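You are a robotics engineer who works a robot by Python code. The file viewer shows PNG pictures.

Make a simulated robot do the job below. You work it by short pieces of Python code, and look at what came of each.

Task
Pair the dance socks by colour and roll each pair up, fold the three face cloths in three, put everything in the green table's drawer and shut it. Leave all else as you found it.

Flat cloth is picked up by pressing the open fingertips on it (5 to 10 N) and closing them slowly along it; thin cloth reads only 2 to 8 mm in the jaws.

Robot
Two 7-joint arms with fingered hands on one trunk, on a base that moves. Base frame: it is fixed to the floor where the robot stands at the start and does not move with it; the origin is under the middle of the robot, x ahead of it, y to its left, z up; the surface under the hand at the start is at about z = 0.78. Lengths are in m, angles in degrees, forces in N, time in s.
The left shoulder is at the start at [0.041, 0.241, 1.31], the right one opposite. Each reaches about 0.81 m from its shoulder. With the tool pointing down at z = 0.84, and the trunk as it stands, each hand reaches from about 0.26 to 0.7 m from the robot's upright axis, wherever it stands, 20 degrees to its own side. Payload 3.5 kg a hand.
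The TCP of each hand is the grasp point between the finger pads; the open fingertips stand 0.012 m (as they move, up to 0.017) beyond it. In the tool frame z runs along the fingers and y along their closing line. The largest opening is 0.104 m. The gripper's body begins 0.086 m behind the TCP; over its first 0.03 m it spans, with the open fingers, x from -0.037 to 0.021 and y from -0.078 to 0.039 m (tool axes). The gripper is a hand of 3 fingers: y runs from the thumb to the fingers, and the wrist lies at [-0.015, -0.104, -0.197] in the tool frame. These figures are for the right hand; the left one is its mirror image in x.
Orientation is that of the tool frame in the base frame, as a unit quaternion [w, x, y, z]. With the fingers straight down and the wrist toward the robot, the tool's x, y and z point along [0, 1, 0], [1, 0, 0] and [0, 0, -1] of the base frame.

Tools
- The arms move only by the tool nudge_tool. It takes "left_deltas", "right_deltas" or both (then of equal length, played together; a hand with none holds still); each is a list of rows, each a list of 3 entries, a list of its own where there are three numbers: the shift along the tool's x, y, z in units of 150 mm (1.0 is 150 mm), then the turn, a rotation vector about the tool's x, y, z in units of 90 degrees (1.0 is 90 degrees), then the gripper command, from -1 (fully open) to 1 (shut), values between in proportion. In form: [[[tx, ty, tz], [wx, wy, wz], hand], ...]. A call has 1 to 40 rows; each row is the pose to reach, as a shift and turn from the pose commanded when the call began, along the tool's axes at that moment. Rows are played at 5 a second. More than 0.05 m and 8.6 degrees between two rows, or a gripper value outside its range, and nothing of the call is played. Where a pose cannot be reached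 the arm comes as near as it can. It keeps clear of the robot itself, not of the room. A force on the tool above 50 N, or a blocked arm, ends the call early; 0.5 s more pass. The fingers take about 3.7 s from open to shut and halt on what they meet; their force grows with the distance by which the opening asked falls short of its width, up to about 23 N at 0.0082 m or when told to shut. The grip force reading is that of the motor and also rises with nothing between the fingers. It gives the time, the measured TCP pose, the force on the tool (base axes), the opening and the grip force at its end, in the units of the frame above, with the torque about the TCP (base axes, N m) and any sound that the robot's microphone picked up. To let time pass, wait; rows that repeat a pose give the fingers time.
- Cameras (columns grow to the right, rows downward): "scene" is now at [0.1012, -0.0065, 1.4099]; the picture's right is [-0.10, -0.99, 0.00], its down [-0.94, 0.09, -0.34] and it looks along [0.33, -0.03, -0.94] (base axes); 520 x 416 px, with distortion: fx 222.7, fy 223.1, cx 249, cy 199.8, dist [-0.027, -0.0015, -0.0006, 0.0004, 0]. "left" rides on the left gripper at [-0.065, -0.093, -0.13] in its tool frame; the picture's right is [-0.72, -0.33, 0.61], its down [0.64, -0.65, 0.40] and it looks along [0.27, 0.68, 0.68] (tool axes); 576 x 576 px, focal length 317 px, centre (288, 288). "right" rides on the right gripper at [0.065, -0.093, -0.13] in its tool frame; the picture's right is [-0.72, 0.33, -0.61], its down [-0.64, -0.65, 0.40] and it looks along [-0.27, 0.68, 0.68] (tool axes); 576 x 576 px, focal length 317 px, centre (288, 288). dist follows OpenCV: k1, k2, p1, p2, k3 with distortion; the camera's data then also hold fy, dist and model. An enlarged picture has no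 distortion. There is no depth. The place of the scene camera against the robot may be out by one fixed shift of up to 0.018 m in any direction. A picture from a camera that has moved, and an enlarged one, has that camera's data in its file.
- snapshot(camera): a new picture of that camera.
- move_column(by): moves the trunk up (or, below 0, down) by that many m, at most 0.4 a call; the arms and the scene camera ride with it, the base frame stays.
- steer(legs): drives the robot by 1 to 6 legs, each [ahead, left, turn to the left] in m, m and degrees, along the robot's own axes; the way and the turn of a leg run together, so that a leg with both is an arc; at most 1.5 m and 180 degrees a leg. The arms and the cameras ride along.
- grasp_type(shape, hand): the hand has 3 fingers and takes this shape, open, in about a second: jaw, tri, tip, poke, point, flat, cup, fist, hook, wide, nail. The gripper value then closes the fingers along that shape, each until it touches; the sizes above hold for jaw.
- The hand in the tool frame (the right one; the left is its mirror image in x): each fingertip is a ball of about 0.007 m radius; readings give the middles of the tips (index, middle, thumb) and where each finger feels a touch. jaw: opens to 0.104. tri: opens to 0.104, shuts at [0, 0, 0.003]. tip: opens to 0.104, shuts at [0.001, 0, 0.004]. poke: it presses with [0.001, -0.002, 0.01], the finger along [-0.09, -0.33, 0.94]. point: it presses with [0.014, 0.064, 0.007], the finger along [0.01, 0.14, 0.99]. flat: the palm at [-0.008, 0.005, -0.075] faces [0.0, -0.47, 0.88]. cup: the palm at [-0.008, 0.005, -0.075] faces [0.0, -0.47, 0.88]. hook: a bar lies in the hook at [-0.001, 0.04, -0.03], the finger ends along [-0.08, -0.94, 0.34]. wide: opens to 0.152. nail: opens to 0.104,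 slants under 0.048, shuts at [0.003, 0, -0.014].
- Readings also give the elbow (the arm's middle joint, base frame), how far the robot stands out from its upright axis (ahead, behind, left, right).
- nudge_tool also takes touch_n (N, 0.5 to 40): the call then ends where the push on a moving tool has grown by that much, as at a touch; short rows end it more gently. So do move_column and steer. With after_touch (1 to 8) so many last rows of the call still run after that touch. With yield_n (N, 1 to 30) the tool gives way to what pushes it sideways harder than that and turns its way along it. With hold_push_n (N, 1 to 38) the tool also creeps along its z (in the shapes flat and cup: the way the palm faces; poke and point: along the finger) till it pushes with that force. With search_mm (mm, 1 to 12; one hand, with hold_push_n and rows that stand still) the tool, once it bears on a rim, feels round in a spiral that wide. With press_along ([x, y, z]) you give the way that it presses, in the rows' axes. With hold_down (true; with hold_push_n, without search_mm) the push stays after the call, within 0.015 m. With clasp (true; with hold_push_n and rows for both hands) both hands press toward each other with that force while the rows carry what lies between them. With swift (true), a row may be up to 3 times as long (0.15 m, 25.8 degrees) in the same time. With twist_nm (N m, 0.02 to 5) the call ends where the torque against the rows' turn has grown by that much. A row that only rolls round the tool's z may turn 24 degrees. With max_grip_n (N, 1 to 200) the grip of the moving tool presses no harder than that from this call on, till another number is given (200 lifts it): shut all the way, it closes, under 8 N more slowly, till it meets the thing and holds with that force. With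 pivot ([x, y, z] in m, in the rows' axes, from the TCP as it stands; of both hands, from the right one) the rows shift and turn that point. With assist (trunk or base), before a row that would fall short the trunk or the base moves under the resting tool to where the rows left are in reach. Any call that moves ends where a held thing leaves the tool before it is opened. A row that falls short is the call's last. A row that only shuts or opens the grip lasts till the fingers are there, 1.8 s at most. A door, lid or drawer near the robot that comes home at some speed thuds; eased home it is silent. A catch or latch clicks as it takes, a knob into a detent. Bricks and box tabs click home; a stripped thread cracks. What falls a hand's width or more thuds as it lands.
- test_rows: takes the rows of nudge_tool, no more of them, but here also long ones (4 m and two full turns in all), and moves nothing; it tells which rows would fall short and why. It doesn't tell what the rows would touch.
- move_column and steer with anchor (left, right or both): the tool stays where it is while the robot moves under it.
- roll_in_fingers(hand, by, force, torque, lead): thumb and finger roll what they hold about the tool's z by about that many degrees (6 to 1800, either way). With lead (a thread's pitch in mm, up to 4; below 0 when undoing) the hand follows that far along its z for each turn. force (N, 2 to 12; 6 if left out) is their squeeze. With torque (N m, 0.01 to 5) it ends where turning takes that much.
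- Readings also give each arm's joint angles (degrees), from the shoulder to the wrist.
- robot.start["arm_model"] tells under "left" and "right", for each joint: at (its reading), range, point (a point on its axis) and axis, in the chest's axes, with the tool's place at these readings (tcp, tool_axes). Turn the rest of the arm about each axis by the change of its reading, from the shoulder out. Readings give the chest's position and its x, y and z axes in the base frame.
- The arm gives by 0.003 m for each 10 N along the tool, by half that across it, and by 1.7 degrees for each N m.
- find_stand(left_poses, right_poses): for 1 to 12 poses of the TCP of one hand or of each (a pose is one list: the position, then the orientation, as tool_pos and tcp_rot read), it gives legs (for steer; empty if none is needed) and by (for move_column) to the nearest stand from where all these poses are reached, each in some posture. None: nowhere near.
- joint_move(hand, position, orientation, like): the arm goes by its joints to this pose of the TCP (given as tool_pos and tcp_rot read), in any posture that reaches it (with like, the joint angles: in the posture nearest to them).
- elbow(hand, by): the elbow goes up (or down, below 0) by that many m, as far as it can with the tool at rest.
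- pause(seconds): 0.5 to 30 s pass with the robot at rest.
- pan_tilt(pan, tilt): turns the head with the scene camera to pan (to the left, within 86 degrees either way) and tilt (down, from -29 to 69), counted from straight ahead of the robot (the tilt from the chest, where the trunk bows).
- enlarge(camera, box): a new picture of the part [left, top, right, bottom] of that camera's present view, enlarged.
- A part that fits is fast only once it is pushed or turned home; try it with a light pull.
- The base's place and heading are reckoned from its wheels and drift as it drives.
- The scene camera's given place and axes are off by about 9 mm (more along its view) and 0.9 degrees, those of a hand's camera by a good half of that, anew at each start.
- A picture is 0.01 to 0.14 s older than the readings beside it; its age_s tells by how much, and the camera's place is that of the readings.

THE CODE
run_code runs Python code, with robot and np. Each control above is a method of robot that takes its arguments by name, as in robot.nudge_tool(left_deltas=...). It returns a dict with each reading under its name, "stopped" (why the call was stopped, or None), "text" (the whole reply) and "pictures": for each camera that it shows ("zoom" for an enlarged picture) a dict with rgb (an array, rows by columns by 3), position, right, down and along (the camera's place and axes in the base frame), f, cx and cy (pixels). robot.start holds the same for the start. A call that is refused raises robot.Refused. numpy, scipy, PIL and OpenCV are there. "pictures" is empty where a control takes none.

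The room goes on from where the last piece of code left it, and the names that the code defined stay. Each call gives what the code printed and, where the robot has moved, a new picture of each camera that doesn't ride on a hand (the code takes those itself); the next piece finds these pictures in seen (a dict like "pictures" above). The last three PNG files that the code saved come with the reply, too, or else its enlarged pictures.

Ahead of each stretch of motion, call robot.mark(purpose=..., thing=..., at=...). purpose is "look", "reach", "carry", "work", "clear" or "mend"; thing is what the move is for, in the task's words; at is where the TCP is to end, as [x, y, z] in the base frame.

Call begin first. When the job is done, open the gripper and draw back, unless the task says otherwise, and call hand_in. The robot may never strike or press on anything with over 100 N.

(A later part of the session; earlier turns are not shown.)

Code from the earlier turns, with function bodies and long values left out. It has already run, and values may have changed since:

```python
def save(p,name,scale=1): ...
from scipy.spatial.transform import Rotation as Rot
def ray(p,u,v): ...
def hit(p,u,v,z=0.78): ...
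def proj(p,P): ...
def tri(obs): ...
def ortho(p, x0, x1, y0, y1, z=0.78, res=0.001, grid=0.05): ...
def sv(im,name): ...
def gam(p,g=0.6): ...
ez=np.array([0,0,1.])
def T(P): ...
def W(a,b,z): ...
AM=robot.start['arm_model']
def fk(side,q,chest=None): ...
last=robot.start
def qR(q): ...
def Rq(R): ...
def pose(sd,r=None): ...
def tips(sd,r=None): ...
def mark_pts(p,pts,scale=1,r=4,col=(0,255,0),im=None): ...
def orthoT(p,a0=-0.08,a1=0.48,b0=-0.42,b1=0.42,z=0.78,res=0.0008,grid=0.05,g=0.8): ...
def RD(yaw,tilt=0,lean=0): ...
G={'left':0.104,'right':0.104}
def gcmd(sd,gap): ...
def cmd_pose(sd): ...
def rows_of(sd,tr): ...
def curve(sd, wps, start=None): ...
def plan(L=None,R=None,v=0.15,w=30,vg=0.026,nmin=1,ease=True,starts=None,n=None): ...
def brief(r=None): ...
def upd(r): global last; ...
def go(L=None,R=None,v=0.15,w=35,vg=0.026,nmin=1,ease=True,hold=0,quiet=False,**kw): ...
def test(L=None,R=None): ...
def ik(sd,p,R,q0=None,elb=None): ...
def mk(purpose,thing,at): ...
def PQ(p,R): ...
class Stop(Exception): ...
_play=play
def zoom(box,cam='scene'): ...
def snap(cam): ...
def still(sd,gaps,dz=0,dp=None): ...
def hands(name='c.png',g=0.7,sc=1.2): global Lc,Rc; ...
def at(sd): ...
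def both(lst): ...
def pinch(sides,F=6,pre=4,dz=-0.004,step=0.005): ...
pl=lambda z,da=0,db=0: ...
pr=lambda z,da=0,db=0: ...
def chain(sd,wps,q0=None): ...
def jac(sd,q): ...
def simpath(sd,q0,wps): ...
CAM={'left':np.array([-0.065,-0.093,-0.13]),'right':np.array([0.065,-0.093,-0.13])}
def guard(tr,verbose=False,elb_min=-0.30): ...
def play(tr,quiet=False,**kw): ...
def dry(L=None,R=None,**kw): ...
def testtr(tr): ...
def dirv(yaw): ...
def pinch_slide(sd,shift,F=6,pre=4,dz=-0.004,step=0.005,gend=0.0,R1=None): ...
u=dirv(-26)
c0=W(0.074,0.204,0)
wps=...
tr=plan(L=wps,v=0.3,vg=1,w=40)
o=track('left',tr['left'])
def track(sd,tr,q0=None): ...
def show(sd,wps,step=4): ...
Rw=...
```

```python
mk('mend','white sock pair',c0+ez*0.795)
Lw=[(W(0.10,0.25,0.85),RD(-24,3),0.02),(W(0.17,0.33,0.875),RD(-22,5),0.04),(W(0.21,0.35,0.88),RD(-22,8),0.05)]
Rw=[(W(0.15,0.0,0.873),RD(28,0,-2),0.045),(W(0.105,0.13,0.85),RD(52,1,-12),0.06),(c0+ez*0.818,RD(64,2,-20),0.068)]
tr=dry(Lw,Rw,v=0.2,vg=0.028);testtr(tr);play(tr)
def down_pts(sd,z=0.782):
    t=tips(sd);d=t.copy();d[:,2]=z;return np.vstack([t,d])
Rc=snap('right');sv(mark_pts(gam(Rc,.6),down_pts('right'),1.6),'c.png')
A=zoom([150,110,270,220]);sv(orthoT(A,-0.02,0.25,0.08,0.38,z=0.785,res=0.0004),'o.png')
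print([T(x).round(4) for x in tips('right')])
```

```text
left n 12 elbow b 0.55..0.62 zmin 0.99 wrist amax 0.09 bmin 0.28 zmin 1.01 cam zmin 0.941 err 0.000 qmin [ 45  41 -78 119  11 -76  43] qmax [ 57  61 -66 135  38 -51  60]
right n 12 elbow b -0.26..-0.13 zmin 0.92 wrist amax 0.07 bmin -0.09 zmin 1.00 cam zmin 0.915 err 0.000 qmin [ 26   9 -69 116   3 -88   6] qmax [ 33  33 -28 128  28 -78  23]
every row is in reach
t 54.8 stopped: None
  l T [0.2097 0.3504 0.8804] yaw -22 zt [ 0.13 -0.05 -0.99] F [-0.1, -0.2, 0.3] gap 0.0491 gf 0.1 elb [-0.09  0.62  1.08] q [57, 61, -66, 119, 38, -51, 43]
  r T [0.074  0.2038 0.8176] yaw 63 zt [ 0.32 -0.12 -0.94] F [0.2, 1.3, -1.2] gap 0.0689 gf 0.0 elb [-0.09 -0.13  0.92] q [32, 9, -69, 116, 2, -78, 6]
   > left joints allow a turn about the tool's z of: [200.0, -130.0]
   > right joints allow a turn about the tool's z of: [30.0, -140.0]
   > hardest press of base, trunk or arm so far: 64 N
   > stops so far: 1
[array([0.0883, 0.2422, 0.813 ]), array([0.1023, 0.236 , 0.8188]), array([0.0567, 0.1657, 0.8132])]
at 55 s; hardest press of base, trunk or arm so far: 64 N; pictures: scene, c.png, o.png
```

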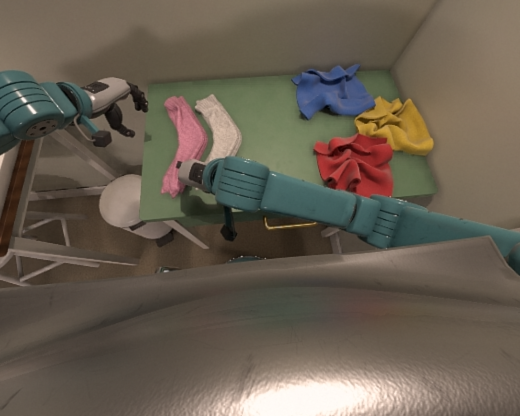

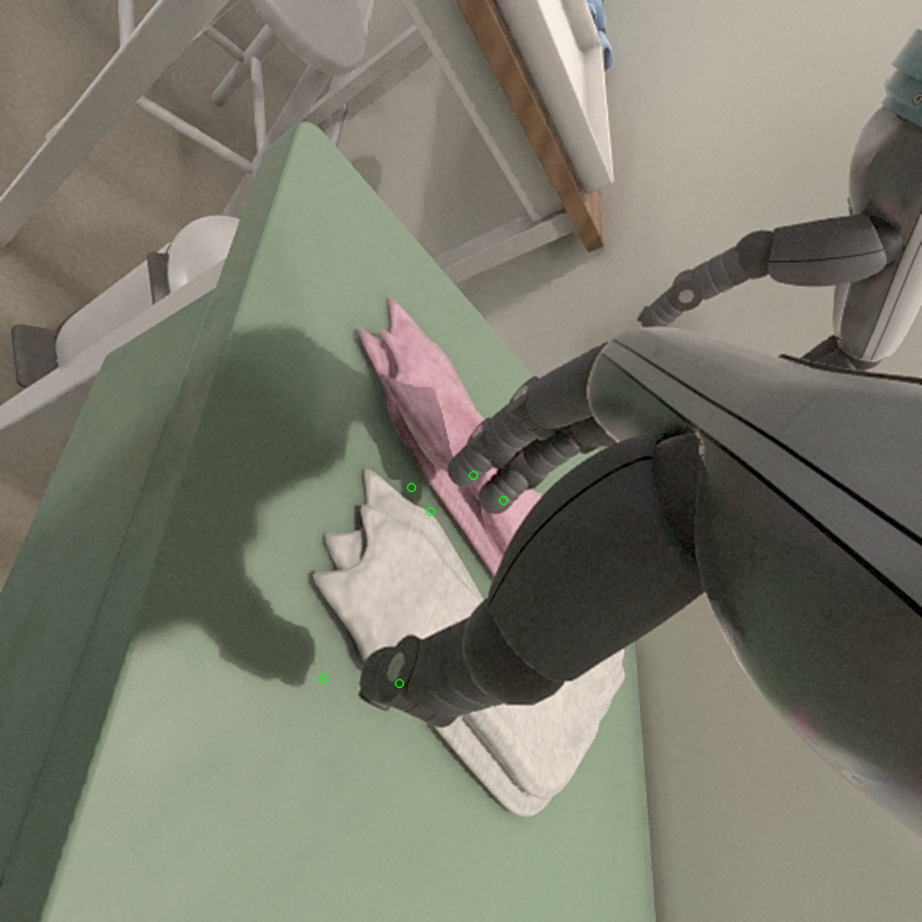

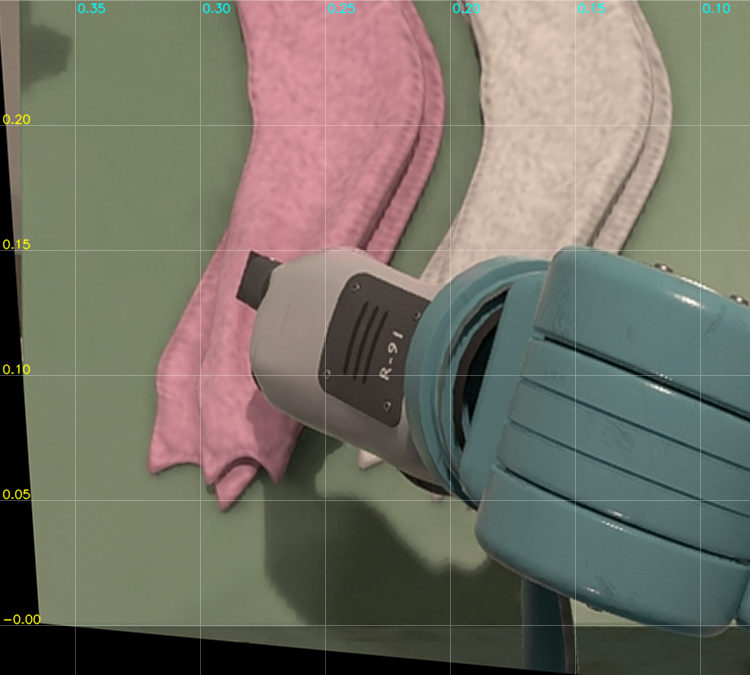

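```python
c1=W(0.080,0.204,0)
go(R=[(c1+ez*0.7945,RD(64,2,-20),0.06)],v=0.04)
play({'right':pinch_slide('right',np.zeros(3),pre=3,dz=-0.003,R1=RD(64,3,-17))},hold_push_n=6)
print(last['right_fingertips'])
Rc=snap('right');save(gam(Rc,.6),'c.png',1.5)
save(gam(zoom([150,260,350,460],'right'),0.6),'b.png',1.5)
```

```text
t 55.8 stopped: None
  l T [0.2096 0.3502 0.8804] yaw -22 zt [ 0.13 -0.05 -0.99] F [0.2, -0.1, 0.4] gap 0.0491 gf 0.1 elb [-0.09  0.62  1.08] q [56, 61, -66, 119, 38, -52, 43]
  r T [0.0802 0.2039 0.7947] yaw 63 zt [ 0.32 -0.12 -0.94] F [0.0, 0.6, -0.5] gap 0.0609 gf 0.1 elb [-0.09 -0.13  0.92] q [31, 10, -69, 112, 2, -73, 6]
   > right joints allow a turn about the tool's z of: [40.0, -140.0]
   > hardest press of base, trunk or arm so far: 64 N
   > stops so far: 1
t 59.5 stopped: None
  l T [0.2092 0.3501 0.8807] yaw -22 zt [ 0.13 -0.05 -0.99] F [0.7, 0.4, 0.4] gap 0.0491 gf 0.2 elb [-0.09  0.62  1.08] q [56, 61, -66, 119, 38, -52, 43]
  r T [0.081  0.2046 0.7925] yaw 63 zt [ 0.29 -0.08 -0.95] F [-1.3, 1.5, 7.9] gap 0.0115 gf 23.1 elb [-0.09 -0.14  0.92] q [31, 11, -68, 111, 5, -71, 6]
   > right_touch: [[0.0097, 0.012, 0.0112], -, -]
   > right joints allow a turn about the tool's z of: [40.0, -150.0]
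   > hardest press of base, trunk or arm so far: 64 N
   > stops so far: 1
[[0.0066, 0.0106, 0.003], [-0.0106, 0.0109, 0.002], [0.0009, -0.0044, -0.0011]]
at 60 s; hardest press of base, trunk or arm so far: 64 N; pictures: scene, c.png, b.png
```

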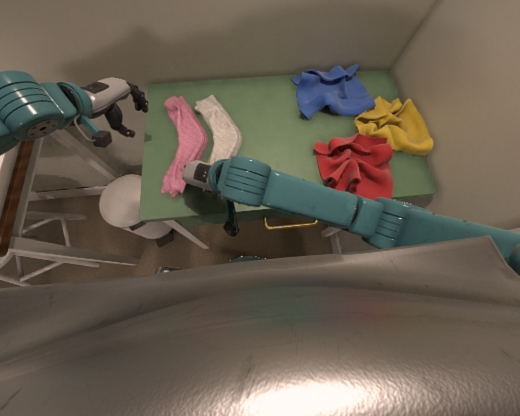

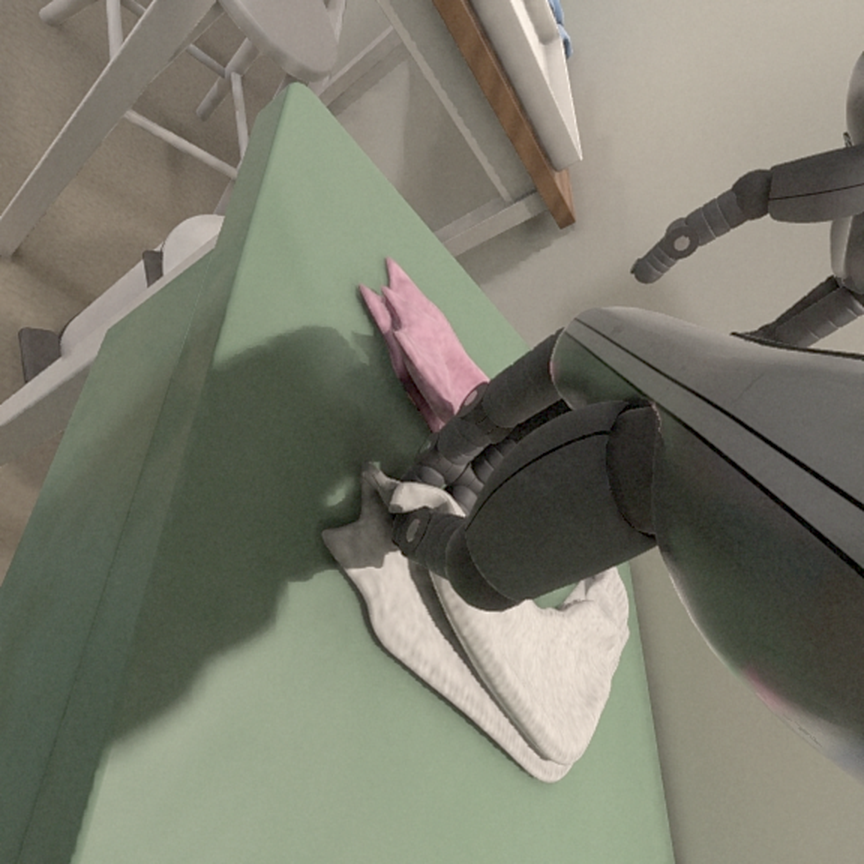

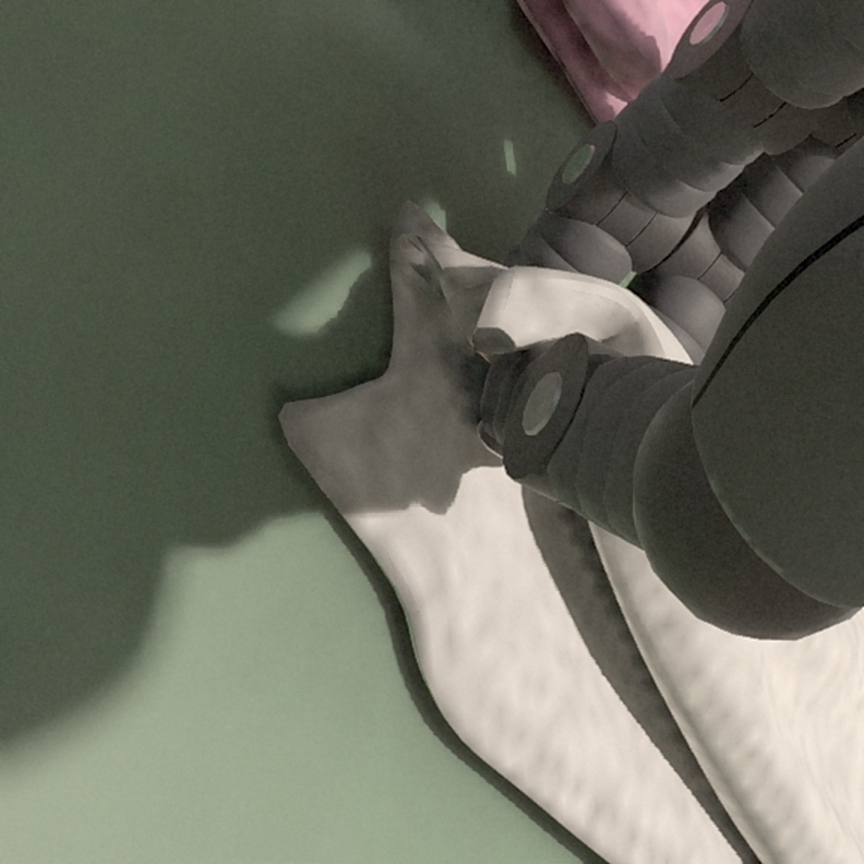

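```python
mk('work','white sock pair',c1+u*0.075+ez*0.805)
p0=pose('right')[0]
go(R=[(p0+ez*0.022+u*0.003,RD(64,2,0),0)],v=0.04)
print(last['right_fingertips'])
Rc=snap('right');save(gam(Rc,.6),'c.png',1.5)
save(gam(zoom([150,260,350,460],'right'),0.6),'b.png',1.5)
save(gam(zoom([170,140,250,210]),0.7),'a.png',1.5)
```

```text
t 60.9 stopped: None
  l T [0.2095 0.3503 0.8806] yaw -22 zt [ 0.13 -0.05 -0.99] F [0.5, 0.3, 0.6] gap 0.0491 gf 0.0 elb [-0.09  0.62  1.08] q [57, 61, -66, 119, 38, -52, 43]
  r T [0.0833 0.2028 0.8135] yaw 64 zt [ 0.01  0.03 -1.  ] F [-0.1, 0.4, -0.3] gap 0.0059 gf 10.3 elb [-0.07 -0.14  0.93] q [35, 11, -58, 109, 29, -73, 3]
   > right joints allow a turn about the tool's z of: [60.0, -160.0]
   > hardest press of base, trunk or arm so far: 64 N
   > stops so far: 1
[[0.006, 0.0109, 0.0043], [-0.0109, 0.0095, 0.0024], [0.0, -0.0046, 0.0015]]
at 61 s; hardest press of base, trunk or arm so far: 64 N; pictures: scene, c.png, b.png, a.png
```

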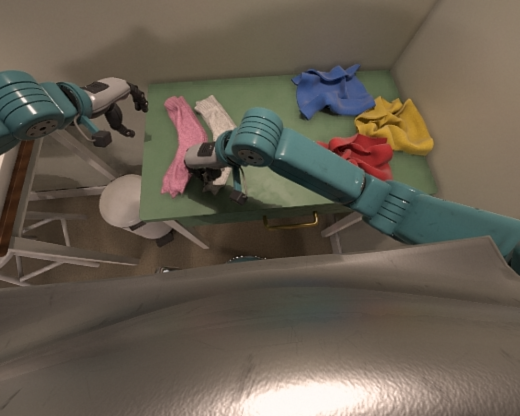

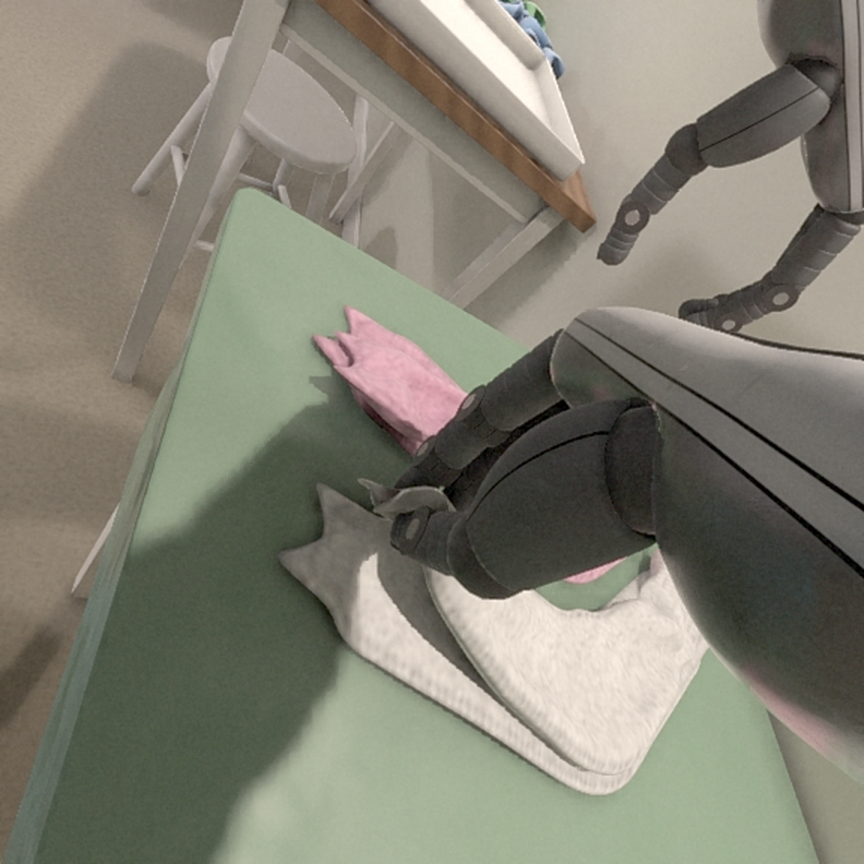

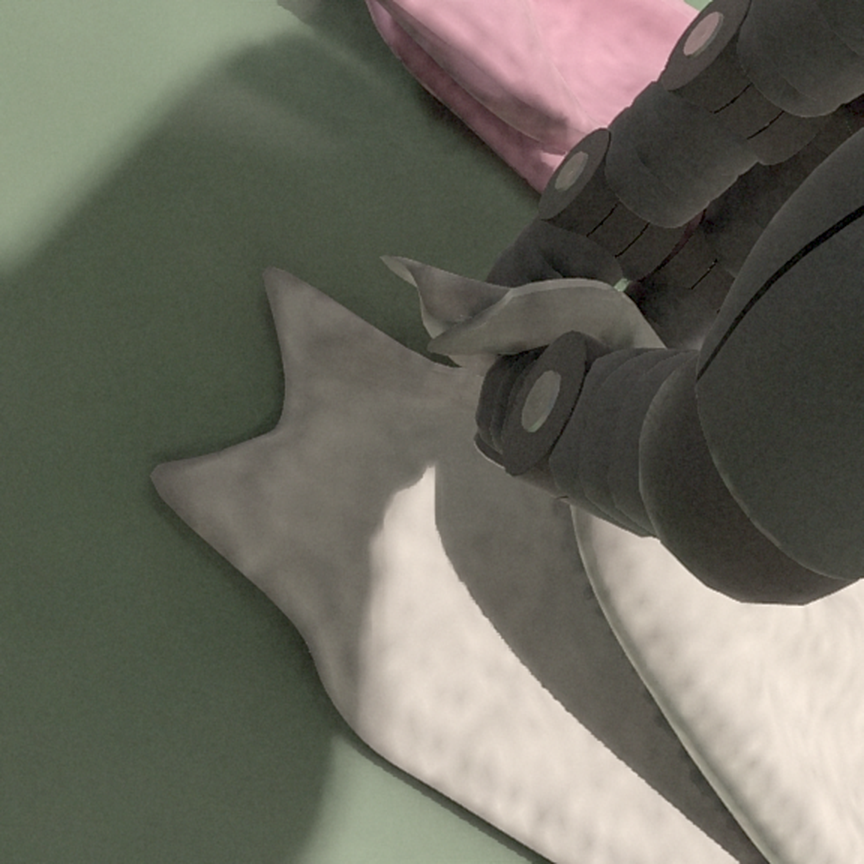

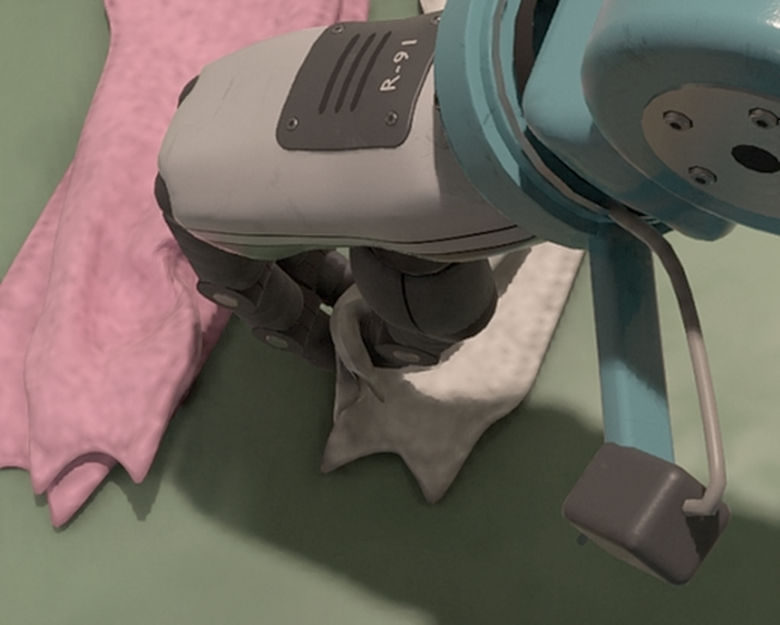

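```python
mk('mend','white sock pair',W(0.075,0.185,0.80))
p0=pose('right')[0];yv=dirv(64);p1=p0-u*0.003-yv*0.003;p1[2]=0.799
Rw=[(p1,RD(64,0,0),0),(p1-yv*0.02+ez*0.002,None,0.045),(p1-yv*0.028+ez*0.03,None,0.05)]
go(R=Rw,v=0.05)
Rc=snap('right');save(gam(Rc,.6),'c.png',1.5);R3=Rc
A=zoom([150,110,270,230]);sv(orthoT(A,-0.04,0.25,0.08,0.38,z=0.783,res=0.0004),'o.png')
```

```text
t 64.4 stopped: None
  l T [0.2096 0.3502 0.8805] yaw -22 zt [ 0.13 -0.05 -0.99] F [0.7, 0.6, 0.6] gap 0.0491 gf 0.1 elb [-0.09  0.62  1.08] q [56, 61, -66, 119, 38, -52, 43]
  r T [0.0673 0.1766 0.8282] yaw 64 zt [ 0.  0. -1.] F [0.7, -0.1, -0.5] gap 0.0489 gf 0.1 elb [-0.07 -0.16  0.93] q [34, 15, -58, 117, 30, -78, 5]
   > right joints allow a turn about the tool's z of: [70.0, -200.0]
   > hardest press of base, trunk or arm so far: 64 N
   > stops so far: 1
at 64 s; hardest press of base, trunk or arm so far: 64 N; pictures: scene, c.png, o.png
```

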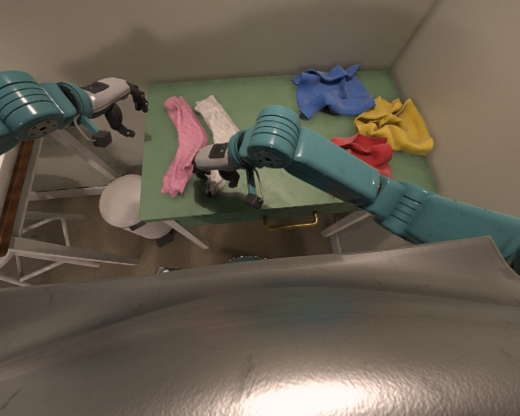

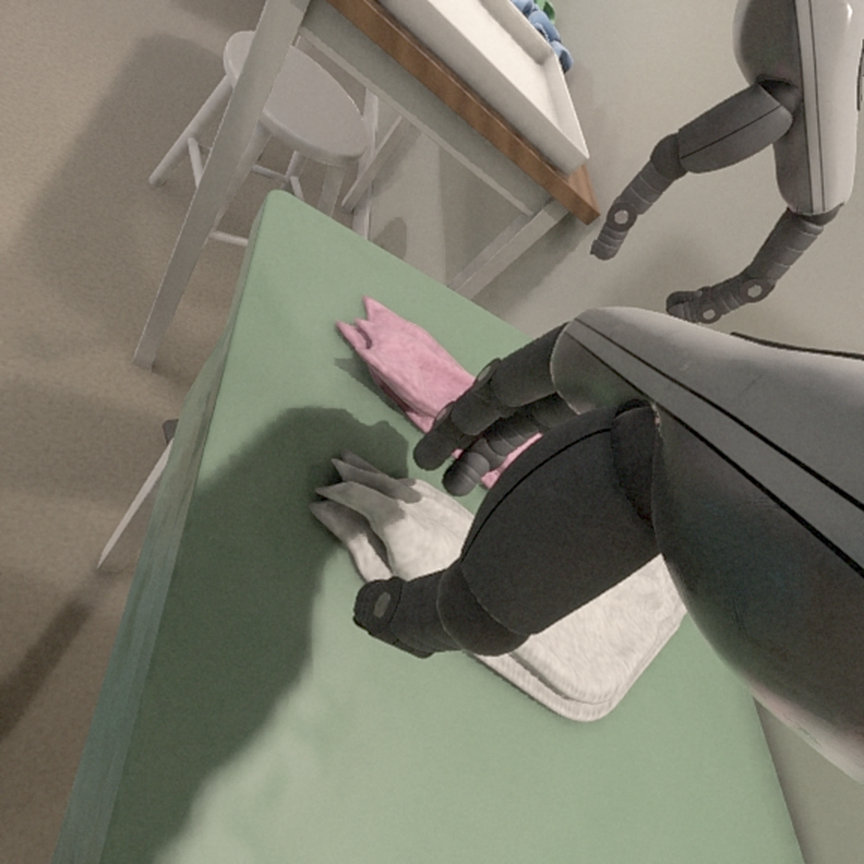

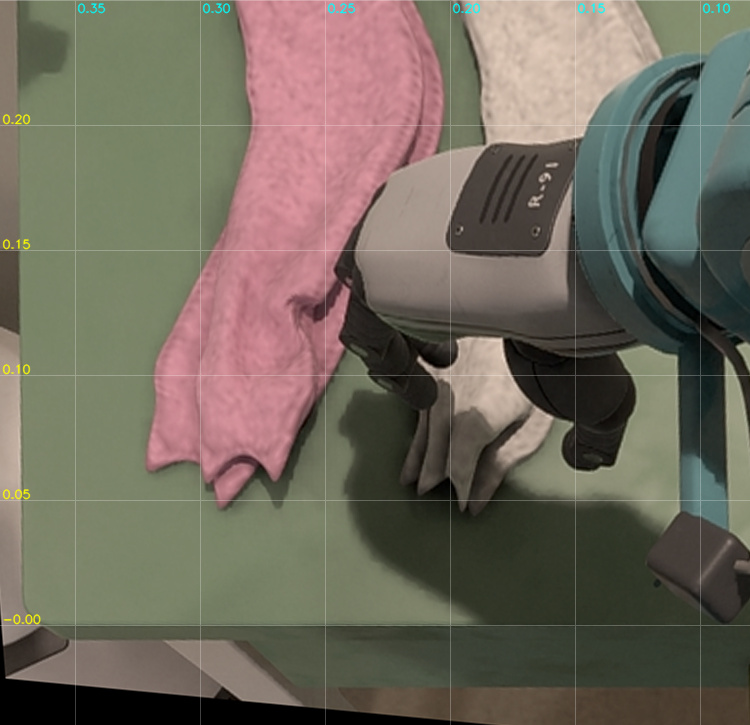

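```python
def by_f(sd,F,R,gap):
    off=np.array([0.002 if sd=='left' else -0.0025,gap/2+0.0073,0.0037]);return (np.array(F)-R@off,R,gap)
def by_t(sd,Tp,R,gap):
    off=np.array([0,-gap/2-0.008,0.0027]);return (np.array(Tp)-R@off,R,gap)
def thumb_of(wp): p,R,g=wp;return p+R@np.array([0,-g/2-0.008,0.0027])
def edge_draw(F0,yaw,zf,a_end=-0.001,dv=0.034,back=0.026,n=6,dv1=None):
    out=[];uu=dirv(yaw);c=np.cos(np.radians(yaw));Lh=(F0[0]-a_end)/c
    for i in range(n+1):
        f=i/n;F=W(F0[0],F0[1],zf)-uu*Lh*f
        h=Lh*(1-f)+back/c;d=dv+((dv1 or dv)-dv)*f
        out.append(by_f('left',F,RD(yaw,np.degrees(np.arctan2(d,h))),np.hypot(h,d)-0.0153))
    return out
for yaw in(-15,-25):
    dr=edge_draw((0.076,0.194),yaw,0.7905,dv=0.03,dv1=0.03)
    for w_ in dr: print(T(w_[0]).round(3),round(w_[2],3),T(thumb_of(w_)).round(3))
    Lw=[(dr[0][0]+ez*0.04,dr[0][1],dr[0][2])]+dr+[(W(0.0,0.21,0.82),RD(yaw,0),0),(W(0.05,0.19,0.805),RD(yaw,-60),0)]
    show('left',Lw)
    test(L=Lw,R=[(W(0.16,-0.04,0.875),RD(20),0.034)]*len(Lw))
```

```text
[0.023 0.206 0.779] 0.095 [-0.028  0.22   0.761]
[0.017 0.208 0.779] 0.083 [-0.028  0.22   0.761]
[0.01  0.21  0.779] 0.07 [-0.028  0.22   0.761]
[0.004 0.211 0.779] 0.058 [-0.028  0.22   0.761]
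[-0.003  0.213  0.779] 0.046 [-0.028  0.22   0.761]
[-0.01   0.215  0.779] 0.035 [-0.028  0.22   0.761]
[-0.017  0.217  0.778] 0.025 [-0.028  0.22   0.761]
[0.19 0.33 0.88] [ 54  61 -66 124  32 -55  49] [-0.09  0.62  1.08] 0.0
[0.07 0.24 0.86] [ 39  47 -75 144  -3 -82  67] [-0.1   0.57  1.  ] 0.002
[0.02 0.21 0.82] [ 29  39 -85 139 -26 -85  72] [-0.13  0.54  0.95] 0.0
[0.   0.21 0.78] [ 20  42 -92 129 -52 -76  86] [-0.17  0.55  0.95] 0.0
[-0.01  0.22  0.78] [ 16  41 -97 119 -78 -77 101] [-0.19  0.55  0.94] 0.0
[-0.02  0.22  0.78] [ 16  42 -96 123 -74 -77  97] [-0.19  0.55  0.95] 0.0
[-0.01  0.21  0.8 ] [ 20  42 -91 136 -48 -80  80] [-0.17  0.55  0.95] 0.0
[-0.    0.21  0.82] [ 27  38 -82 143 -18 -91  68] [-0.14  0.53  0.95] 0.0
[0.   0.21 0.82] [  33   32  -72  139    9 -100   63] [-0.1   0.51  0.95] 0.0
[0.01 0.2  0.82] [  38   25  -63  128   29 -107   59] [-0.07  0.48  0.95] 0.0
[0.03 0.2  0.82] [  43   18  -59  112   43 -112   54] [-0.04  0.44  0.96] 0.0
[0.04 0.19 0.81] [  48   11  -58   90   53 -115   48] [-0.02  0.41  0.97] 0.0
[0.05 0.19 0.8 ] [  51    8  -59   81   56 -115   45] [-0.01  0.39  0.98] 0.0
left hand would fall short: row 1, 9, 10 (row 1: the arm would meet the robot's body; short by 0.009 m and 0.0 degrees; another posture of the arm reaches the last pose; with assist the robot looks for a place from which the rows are in reach)
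left fingertips at the last pose, as now bent (base frame): [[0.378, 0.104, 0.776], [0.385, 0.12, 0.776], [0.352, 0.123, 0.832]]
right fingertips at the last pose, as now bent (base frame): [[0.466, -0.12, 0.871], [0.469, -0.136, 0.871], [0.404, -0.137, 0.872]]
[0.023 0.216 0.779] 0.102 [-0.028  0.24   0.761]
[0.017 0.22  0.779] 0.089 [-0.028  0.24   0.761]
[0.01  0.223 0.779] 0.075 [-0.028  0.24   0.761]
[0.003 0.226 0.779] 0.062 [-0.028  0.24   0.761]
[-0.003  0.229  0.779] 0.049 [-0.028  0.24   0.761]
[-0.01   0.232  0.779] 0.037 [-0.028  0.24   0.761]
[-0.017  0.235  0.778] 0.026 [-0.029  0.241  0.761]
[0.19 0.34 0.88] [ 55  61 -66 124  33 -54  48] [-0.09  0.62  1.08] 0.0
[0.06 0.25 0.86] [ 39  51 -74 144   1 -74  63] [-0.11  0.59  1.01] 0.005
[0.02 0.22 0.81] [ 29  47 -82 140 -20 -71  67] [-0.14  0.57  0.98] 0.0
[-0.    0.23  0.78] [ 17  51 -85 132 -52 -59  84] [-0.19  0.59  0.98] 0.0
[-0.02  0.23  0.78] [ 10  51 -88 121 -84 -60 107] [-0.21  0.59  0.98] 0.0
[-0.02  0.23  0.78] [ 11  52 -87 128 -71 -59  96] [-0.21  0.59  0.98] 0.0
[-0.01  0.22  0.8 ] [ 19  50 -84 140 -37 -67  72] [-0.18  0.58  0.98] 0.0
[-0.    0.21  0.82] [ 30  41 -78 144  -6 -84  60] [-0.13  0.55  0.96] 0.0
[0.01 0.21 0.82] [ 38  33 -71 137  19 -96  56] [-0.08  0.51  0.96] 0.0
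[0.02 0.2  0.82] [  43   24  -66  124   37 -105   52] [-0.05  0.47  0.96] 0.0
[0.03 0.19 0.81] [  48   16  -63  106   49 -111   47] [-0.02  0.43  0.97] 0.0
[0.05 0.19 0.81] [  53    8  -64   82   56 -115   39] [0.   0.39 0.98] 0.0
[0.05 0.19 0.8 ] [  54    7  -64   79   57 -115   38] [0.   0.38 0.99] 0.0
left hand would fall short: row 9, 10 (row 9: the arm would meet the robot's body; short by 0.02 m and 18.0 degrees; another posture of the arm reaches the last pose; with assist the robot looks for a place from which the rows are in reach)
left fingertips at the last pose, as now bent (base frame): [[0.376, 0.103, 0.776], [0.386, 0.117, 0.776], [0.353, 0.126, 0.832]]
right fingertips at the last pose, as now bent (base frame): [[0.466, -0.12, 0.871], [0.469, -0.136, 0.871], [0.404, -0.137, 0.872]]
at 64 s; hardest press of base, trunk or arm so far: 64 N; pictures: scene
```

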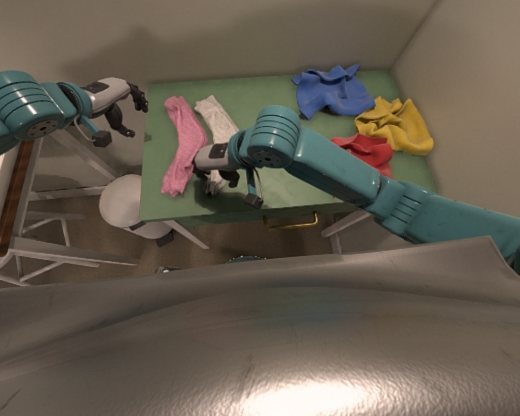

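```python
for yaw in(-27,-32):
    dr=edge_draw((0.074,0.195),yaw,0.7905,dv=0.027,dv1=0.03,back=0.024)
    print(dr[0][2])
    uu=dirv(yaw);e0=dr[-1][0]*[1,1,0]
    Lw=[(dr[0][0]+ez*0.04,dr[0][1],dr[0][2])]+dr+[(e0+uu*0.02+ez*0.80,RD(yaw,35),0),(e0+uu*0.03+ez*0.812,RD(yaw,15),0),(e0+uu*0.045+ez*0.815,RD(yaw,-5),0),(e0+uu*0.065+ez*0.812,RD(yaw,-30),0),(e0+uu*0.085+ez*0.803,RD(yaw,-55),0)]
    show('left',Lw,6)
    test(L=Lw,R=[(W(0.16,-0.04,0.875),RD(20),0.034)]*len(Lw))
```

```text
0.09904377209219652
[0.19 0.34 0.88] [ 55  61 -66 124  33 -54  48] [-0.09  0.62  1.08] 0.0
[0.03 0.22 0.84] [ 33  48 -79 144  -9 -74  63] [-0.12  0.58  0.99] 0.006
[0.   0.23 0.78] [ 17  52 -84 132 -49 -56  82] [-0.19  0.59  0.98] 0.0
[-0.02  0.24  0.78] [  9  51 -87 116 -95 -60 116] [-0.22  0.59  0.98] 0.0
[0.01 0.23 0.81] [ 19  53 -82 138 -42 -60  76] [-0.18  0.59  0.99] 0.0
[0.02 0.22 0.81] [ 36  43 -77 141   5 -81  58] [-0.11  0.56  0.98] 0.0
[0.04 0.21 0.81] [ 47  30 -70 125  37 -96  52] [-0.04  0.5   0.98] 0.0
[0.05 0.2  0.81] [  54   17  -68   98   55 -106   43] [-0.    0.44  0.99] 0.0
[0.06 0.2  0.8 ] [  57   11  -69   84   60 -109   38] [0.01 0.41 1.  ] 0.0
every row is in reach
left fingertips at the last pose, as now bent (base frame): [[0.388, 0.109, 0.775], [0.399, 0.123, 0.775], [0.363, 0.136, 0.828]]
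right fingertips at the last pose, as now bent (base frame): [[0.466, -0.12, 0.871], [0.469, -0.136, 0.871], [0.404, -0.137, 0.872]]
0.1045203454755146
[0.19 0.34 0.88] [ 55  61 -66 124  34 -54  47] [-0.09  0.62  1.08] 0.0
[0.03 0.23 0.84] [ 34  51 -78 144  -6 -68  61] [-0.13  0.59  1.  ] 0.006
[-0.    0.24  0.78] [ 14  57 -80 132 -48 -48  82] [-0.2   0.61  1.  ] 0.0
[-0.01  0.25  0.78] [  6  56 -80 119 -95 -50 118] [-0.23  0.61  1.  ] 0.0
[0.01 0.23 0.81] [ 20  56 -79 140 -32 -54  70] [-0.18  0.61  1.  ] 0.0
[0.02 0.23 0.81] [ 39  45 -76 140  13 -78  53] [-0.1   0.57  0.99] 0.0
[0.04 0.22 0.81] [ 51  30 -72 122  43 -95  47] [-0.03  0.5   0.99] 0.0
[0.05 0.21 0.81] [  57   16  -72   94   59 -106   39] [0.01 0.43 1.  ] 0.0
[0.06 0.2  0.8 ] [  59   12  -72   85   61 -108   36] [0.02 0.41 1.  ] 0.0
every row is in reach
left fingertips at the last pose, as now bent (base frame): [[0.384, 0.113, 0.775], [0.396, 0.126, 0.775], [0.361, 0.142, 0.828]]
right fingertips at the last pose, as now bent (base frame): [[0.466, -0.12, 0.871], [0.469, -0.136, 0.871], [0.404, -0.137, 0.872]]
at 64 s; hardest press of base, trunk or arm so far: 64 N; pictures: scene
```

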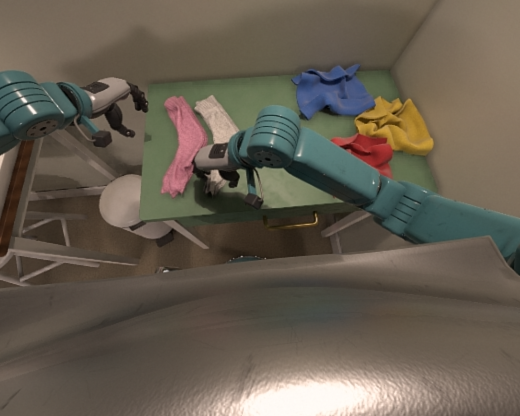

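```python
def edge_draw(F0,F1,yaw,zf,dv=0.027,dv1=0.03,back=0.024,n=6):
    out=[];c=np.cos(np.radians(yaw));F0=np.array(F0);F1=np.array(F1)
    for i in range(n+1):
        f=i/n;F=F0+(F1-F0)*f
        h=(F[0]-F1[0]+back)/c;d=dv+(dv1-dv)*f
        out.append(by_f('left',W(F[0],F[1],zf),RD(yaw,np.degrees(np.arctan2(d,h))),np.hypot(h,d)-0.0153))
    return out
dr=edge_draw((0.083,0.284),(-0.001,0.305),-20,0.7905)
for w_ in dr: print(T(w_[0]).round(3),round(w_[2],3),T(thumb_of(w_)).round(3))
mk('reach','pink sock pair',dr[0][0])
Lw=[(W(0.12,0.33,0.865),RD(-21,11),0.08),(dr[0][0]+ez*0.04,dr[0][1],0.1),(dr[0][0]+ez*0.016,dr[0][1],dr[0][2])]
Rw=[(W(0.11,0.07,0.86),RD(45),0.04),(W(0.15,-0.02,0.875),RD(25),0.034),(W(0.16,-0.04,0.875),RD(20),0.034)]
tr=dry(Lw,Rw,v=[0.2,0.15,0.06],vg=0.03);testtr(tr)
show('left',Lw+dr,6)
```

```text
[0.028 0.302 0.781] 0.103 [-0.026  0.322  0.764]
[0.021 0.303 0.78 ] 0.088 [-0.026  0.32   0.764]
[0.014 0.304 0.78 ] 0.074 [-0.026  0.318  0.763]
[0.006 0.305 0.78 ] 0.06 [-0.026  0.317  0.763]
[-0.001  0.306  0.779] 0.047 [-0.026  0.315  0.762]
[-0.008  0.307  0.779] 0.035 [-0.026  0.314  0.762]
[-0.016  0.308  0.778] 0.024 [-0.026  0.312  0.761]
left n 12 elbow b 0.63..0.64 zmin 1.03 wrist amax 0.09 bmin 0.37 zmin 0.96 cam zmin 0.902 err 0.007 qmin [ 22  62 -75 121 -21 -62  45] qmax [ 56  67 -66 144  36 -52  75]
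Traceback (most recent call last):
  File "code40", line 14, in <module>
    tr=dry(Lw,Rw,v=[0.2,0.15,0.06],vg=0.03);testtr(tr)
  File "code26", line 17, in dry
    tr=plan(L,R,**kw);guard(tr,True);return tr
                      ~~~~~^^^^^^^^^
  File "code26", line 11, in guard
    raise Stop('guard %s: elbow b %.3f..%.3f wrist b %.3f a %.3f cam %s'%(sd,eb_,ebm,wr[:,1].min(),wr[:,0].max(),cam.min(0)))
Stop: guard left: elbow b 0.625..0.640 wrist b 0.366 a 0.087 cam [-0.10740331  0.28200123  0.90196784]
at 64 s; hardest press of base, trunk or arm so far: 64 N; pictures: none, as the robot has not moved
```

```python
def guard(tr,verbose=False,elb_min=-0.30):
    for sd,t in tr.items():
        o=track(sd,t)
        eb_=min(x[1][1] for x in o);ebm=max(x[1][1] for x in o)
        wr=np.array([T(fk(sd,x[0])[2][5]) for x in o]);cam=np.array([T(p+R@CAM[sd]) for p,R,g in t])
        err=max(x[2] for x in o);qs=np.array([x[0] for x in o])
        if verbose: print(sd,'n',len(t),'elbow b %.2f..%.2f zmin %.2f'%(eb_,ebm,min(x[1][2] for x in o)),'wrist amax %.2f bmin %.2f zmin %.2f'%(wr[:,0].max(),wr[:,1].min(),wr[:,2].min()),'cam zmin %.3f'%cam[:,2].min(),'err %.3f'%err,'qmin',qs.min(0).round().astype(int),'qmax',qs.max(0).round().astype(int))
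        if eb_<elb_min or wr[:,1].min()<-0.325 or wr[:,0].max()>0.37 or cam[:,1].min()<-0.365 or cam[:,0].max()>0.41 or any(x[1][1]>0.64 and x[1][2]<0.97 for x in o):
            raise Stop('guard %s: elbow b %.3f..%.3f wrist b %.3f a %.3f cam %s'%(sd,eb_,ebm,wr[:,1].min(),wr[:,0].max(),cam.min(0)))
tr=dry(Lw,Rw,v=[0.2,0.15,0.06],vg=0.03);testtr(tr)
show('left',Lw+dr,6)
test(L=Lw+dr,R=Rw+[Rw[-1]]*len(dr))
```

```text
left n 12 elbow b 0.63..0.64 zmin 1.03 wrist amax 0.09 bmin 0.37 zmin 0.96 cam zmin 0.902 err 0.007 qmin [ 22  62 -75 121 -21 -62  45] qmax [ 56  67 -66 144  36 -52  75]
right n 12 elbow b -0.27..-0.17 zmin 0.93 wrist amax 0.07 bmin -0.09 zmin 1.03 cam zmin 0.961 err 0.000 qmin [ 28  16 -56 118  29 -85   6] qmax [ 34  36 -30 128  32 -79  27]
left hand would fall short: row 8, 9 (row 8: joint 4 at its end (1 is at the shoulder); short by 0.017 m and 0.0 degrees; another posture of the arm reaches the last pose; with assist the robot looks for a place from which the rows are in reach)
[0.19 0.35 0.88] [ 54  63 -66 124  34 -52  47] [-0.1   0.63  1.08] 0.0
[0.03 0.3  0.78] [ 21  62 -75 137 -23 -58  76] [-0.18  0.62  1.03] 0.0
[-0.01  0.31  0.78] [  2  60 -79 121 -90 -61 118] [-0.24  0.62  1.02] 0.0
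[-0.02  0.31  0.78] [   1   58  -80  114 -101  -66  125] [-0.24  0.61  1.  ] 0.0
left hand would fall short: row 2 (row 2: joint 4 at its end (1 is at the shoulder); short by 0.012 m and 0.0 degrees; another posture of the arm reaches the last pose; with assist the robot looks for a place from which the rows are in reach)
left fingertips at the last pose, as now bent (base frame): [[0.343, 0.226, 0.8], [0.352, 0.242, 0.799], [0.309, 0.253, 0.751]]
right fingertips at the last pose, as now bent (base frame): [[0.466, -0.12, 0.871], [0.469, -0.136, 0.871], [0.404, -0.137, 0.872]]
at 64 s; hardest press of base, trunk or arm so far: 64 N; pictures: scene
```

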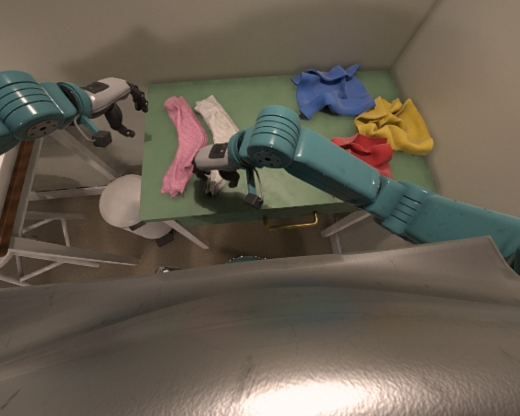

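```python
r=upd(robot.move_column(by=0.06));brief();print(r['chest position'],T(r['chest position']))
if r.get('stopped'): raise Stop(r['stopped'])
Lw=[(W(0.12,0.33,0.885),RD(-21,11),0.08),(dr[0][0]+ez*0.04,dr[0][1],0.1),(dr[0][0]+ez*0.016,dr[0][1],dr[0][2])]
Rw=[(W(0.11,0.07,0.885),RD(45),0.04),(W(0.15,-0.02,0.88),RD(25),0.034),(W(0.16,-0.04,0.875),RD(20),0.034)]
tr=dry(Lw,Rw,v=[0.2,0.15,0.06],vg=0.03);testtr(tr)
r=test(L=Lw+dr,R=Rw+[Rw[-1]]*len(dr))
if 'every row' in r['text']:
    play(tr)
    Lc=snap('left');sv(mark_pts(gam(Lc,.6),down_pts('left',0.785),1.6),'c.png')
    A=zoom([130,110,270,250]);sv(orthoT(A,-0.06,0.25,0.08,0.40,z=0.783,res=0.0004),'o.png')
```

```text
t 65.7 stopped: None
  l T [0.2104 0.3506 0.9392] yaw -22 zt [ 0.13 -0.05 -0.99] F [0.3, 0.7, 0.2] gap 0.0491 gf 0.1 elb [-0.11  0.6   1.1 ] q [39, 53, -45, 115, 39, -58, 30]
  r T [0.0676 0.1763 0.8877] yaw 64 zt [ 0.  0. -1.] F [0.2, -0.1, 0.0] gap 0.0489 gf 0.0 elb [-0.08 -0.16  1.  ] q [34, 15, -57, 114, 32, -76, 4]
   > hardest press of base, trunk or arm so far: 64 N
   > stops so far: 1
[0.0567, 0.1124, 1.2512] [-0.2563854   0.13117155  1.2512    ]
left n 12 elbow b 0.59..0.61 zmin 1.04 wrist amax 0.09 bmin 0.37 zmin 0.96 cam zmin 0.902 err 0.000 qmin [ -6  50 -47 117 -19 -57  31] qmax [ 37  56 -45 133  38 -45  58]
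right n 12 elbow b -0.27..-0.17 zmin 1.00 wrist amax 0.07 bmin -0.09 zmin 1.07 cam zmin 1.005 err 0.000 qmin [ 22  16 -56 115  25 -77   5] qmax [ 33  35 -34 120  32 -73  25]
every row is in reach
every row is in reach
left fingertips at the last pose, as now bent (base frame): [[0.342, 0.225, 0.801], [0.351, 0.241, 0.801], [0.307, 0.252, 0.752]]
right fingertips at the last pose, as now bent (base frame): [[0.466, -0.119, 0.871], [0.469, -0.136, 0.871], [0.404, -0.137, 0.872]]
t 68.3 stopped: None
  l T [0.0273 0.3002 0.7974] yaw -20 zt [ 0.21 -0.08 -0.97] F [0.2, 0.6, 0.1] gap 0.1029 gf 0.1 elb [-0.26  0.59  1.04] q [-6, 49, -47, 126, -19, -45, 58]
  r T [ 0.1593 -0.0404  0.8751] yaw 20 zt [ 0.    0.01 -1.  ] F [-0.3, 0.3, 0.4] gap 0.0349 gf 0.0 elb [-0.14 -0.27  1.01] q [22, 35, -34, 118, 25, -73, 25]
   > left joints allow a turn about the tool's z of: [80.0, -90.0]
   > right joints allow a turn about the tool's z of: [90.0, -210.0]
   > hardest press of base, trunk or arm so far: 64 N
   > stops so far: 1
at 68 s; hardest press of base, trunk or arm so far: 64 N; pictures: scene, c.png, o.png
```

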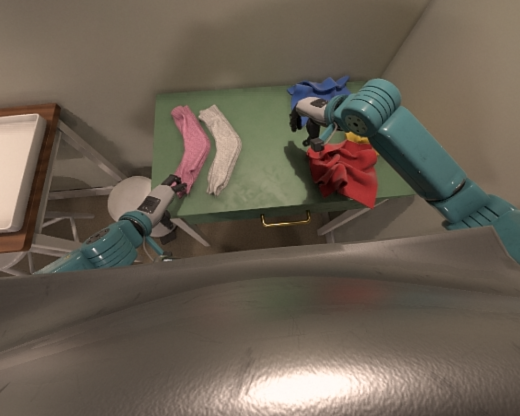

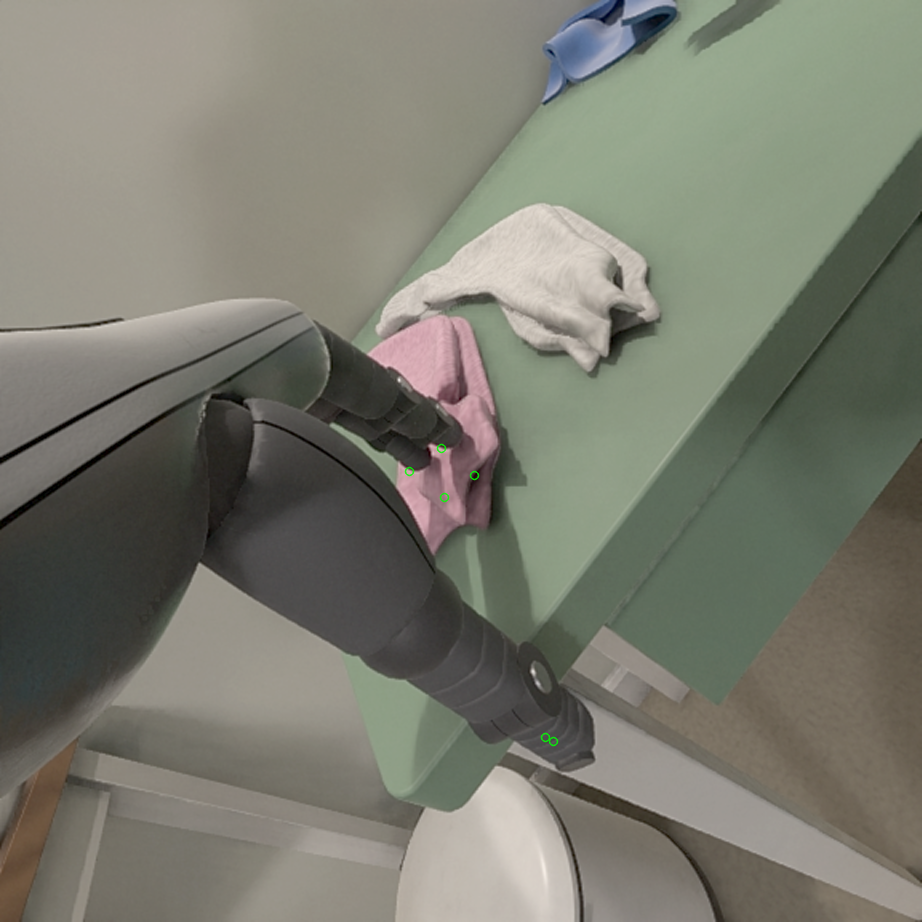

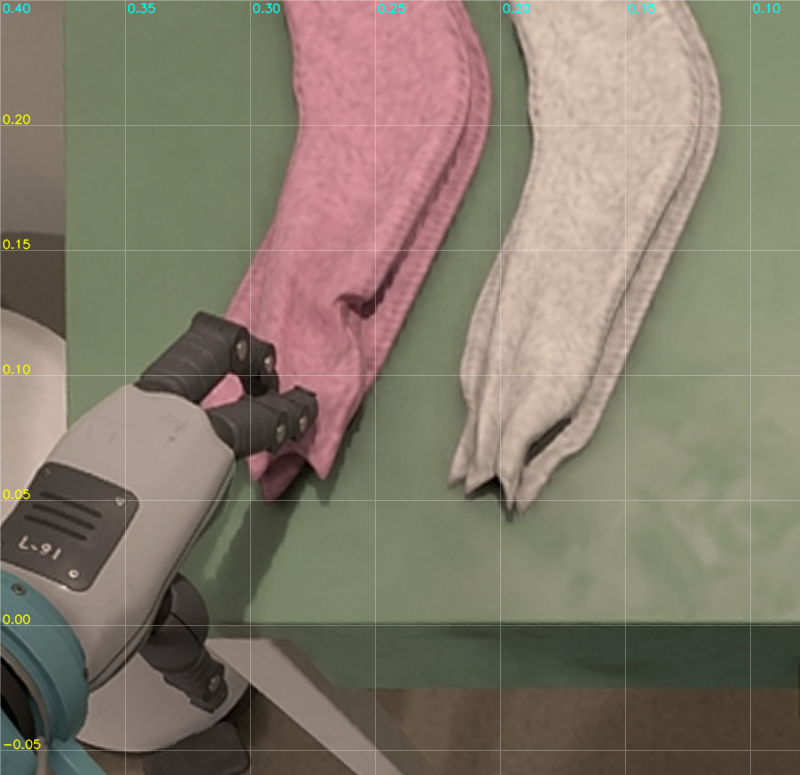

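```python
r=go(L=[(dr[0][0]-ez*0.002,dr[0][1],dr[0][2])],v=0.02,ease=False,touch_n=3)
print([T(x).round(4) for x in tips('left')])
```

```text
t 70.2 stopped: stopped in row 5 (left hand): the force on the tool changed by as much as was asked; the commanded pose now lies on the row's line, as far along as the tool got
  l T [0.0277 0.3021 0.7806] yaw -20 zt [ 0.22 -0.08 -0.97] F [0.6, 0.1, 1.2] gap 0.101 gf 0.2 elb [-0.27  0.58  1.03] q [-6, 48, -46, 123, -21, -42, 59]
  r T [ 0.1592 -0.0402  0.8753] yaw 20 zt [ 0.    0.01 -1.  ] F [-0.4, 0.2, 0.1] gap 0.0351 gf 0.1 elb [-0.14 -0.27  1.01] q [22, 35, -34, 118, 25, -73, 25]
   > left joints allow a turn about the tool's z of: [80.0, -80.0]
   > hardest press of base, trunk or arm so far: 64 N
   > stops so far: 1
   > stopped in row 5 (left hand): the force on the tool changed by as much as was asked; the commanded pose now lies on the row's line, as far along as the tool got
Traceback (most recent call last):
  File "code43", line 2, in <module>
    r=go(L=[(dr[0][0]-ez*0.002,dr[0][1],dr[0][2])],v=0.02,ease=False,touch_n=3)
  File "code8", line 83, in go
    return play(tr,quiet,**kw)
  File "code26", line 15, in play
    return _play2(tr,quiet,**kw)
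  File "code11", line 8, in play
    raise Stop(r['stopped'])
Stop: stopped in row 5 (left hand): the force on the tool changed by as much as was asked; the commanded pose now lies on the row's line, as far along as the tool got
at 70 s; hardest press of base, trunk or arm so far: 64 N; pictures: scene
```

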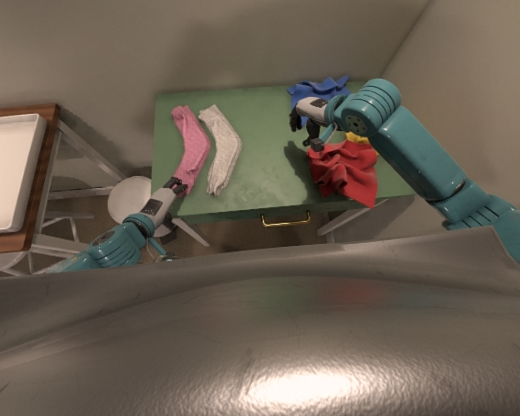

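```python
def play(tr,quiet=False,**kw):
    guard(tr)
    r=_play(tr,quiet,**kw)
    if r.get('stopped') and not ('touch_n' in kw and 'as much as was asked' in str(r['stopped'])):
        if quiet: brief()
        raise Stop(r['stopped'])
    return r
print([T(x).round(4) for x in tips('left')])
zf=tips('left')[:2,2].mean()-0.001
dr=edge_draw((0.083,0.284),(-0.001,0.305),-20,zf)
mk('work','pink sock pair',dr[-1][0])
go(L=dr[:4],v=0.04,w=20,vg=0.02)
print([T(x).round(4) for x in tips('left')])
Lc=snap('left');sv(mark_pts(gam(Lc,.6),tips('left'),1.6),'c.png')
A=zoom([130,110,270,250]);sv(orthoT(A,-0.06,0.35,0.08,0.40,z=0.783,res=0.0005),'o.png')
```

```text
[array([0.0798, 0.2765, 0.7911]), array([0.0857, 0.2939, 0.79  ]), array([-0.0263,  0.3208,  0.765 ])]
t 73.2 stopped: None
  l T [0.0064 0.305  0.7793] yaw -20 zt [ 0.36 -0.13 -0.93] F [1.7, 0.0, 2.6] gap 0.0609 gf 0.0 elb [-0.32  0.57  1.03] q [-21, 44, -37, 120, -45, -29, 71]
  r T [ 0.1593 -0.0403  0.8753] yaw 20 zt [ 0.    0.01 -1.  ] F [-0.4, 0.4, 0.0] gap 0.0351 gf 0.1 elb [-0.14 -0.27  1.01] q [22, 35, -34, 118, 25, -73, 25]
   > left joints allow a turn about the tool's z of: [90.0, -80.0]
   > hardest press of base, trunk or arm so far: 64 N
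   > stops so far: 1
[array([0.0385, 0.2867, 0.7895]), array([0.0452, 0.3027, 0.7901]), array([-0.0255,  0.317 ,  0.7618])]
at 73 s; hardest press of base, trunk or arm so far: 64 N; pictures: scene, c.png, o.png
```

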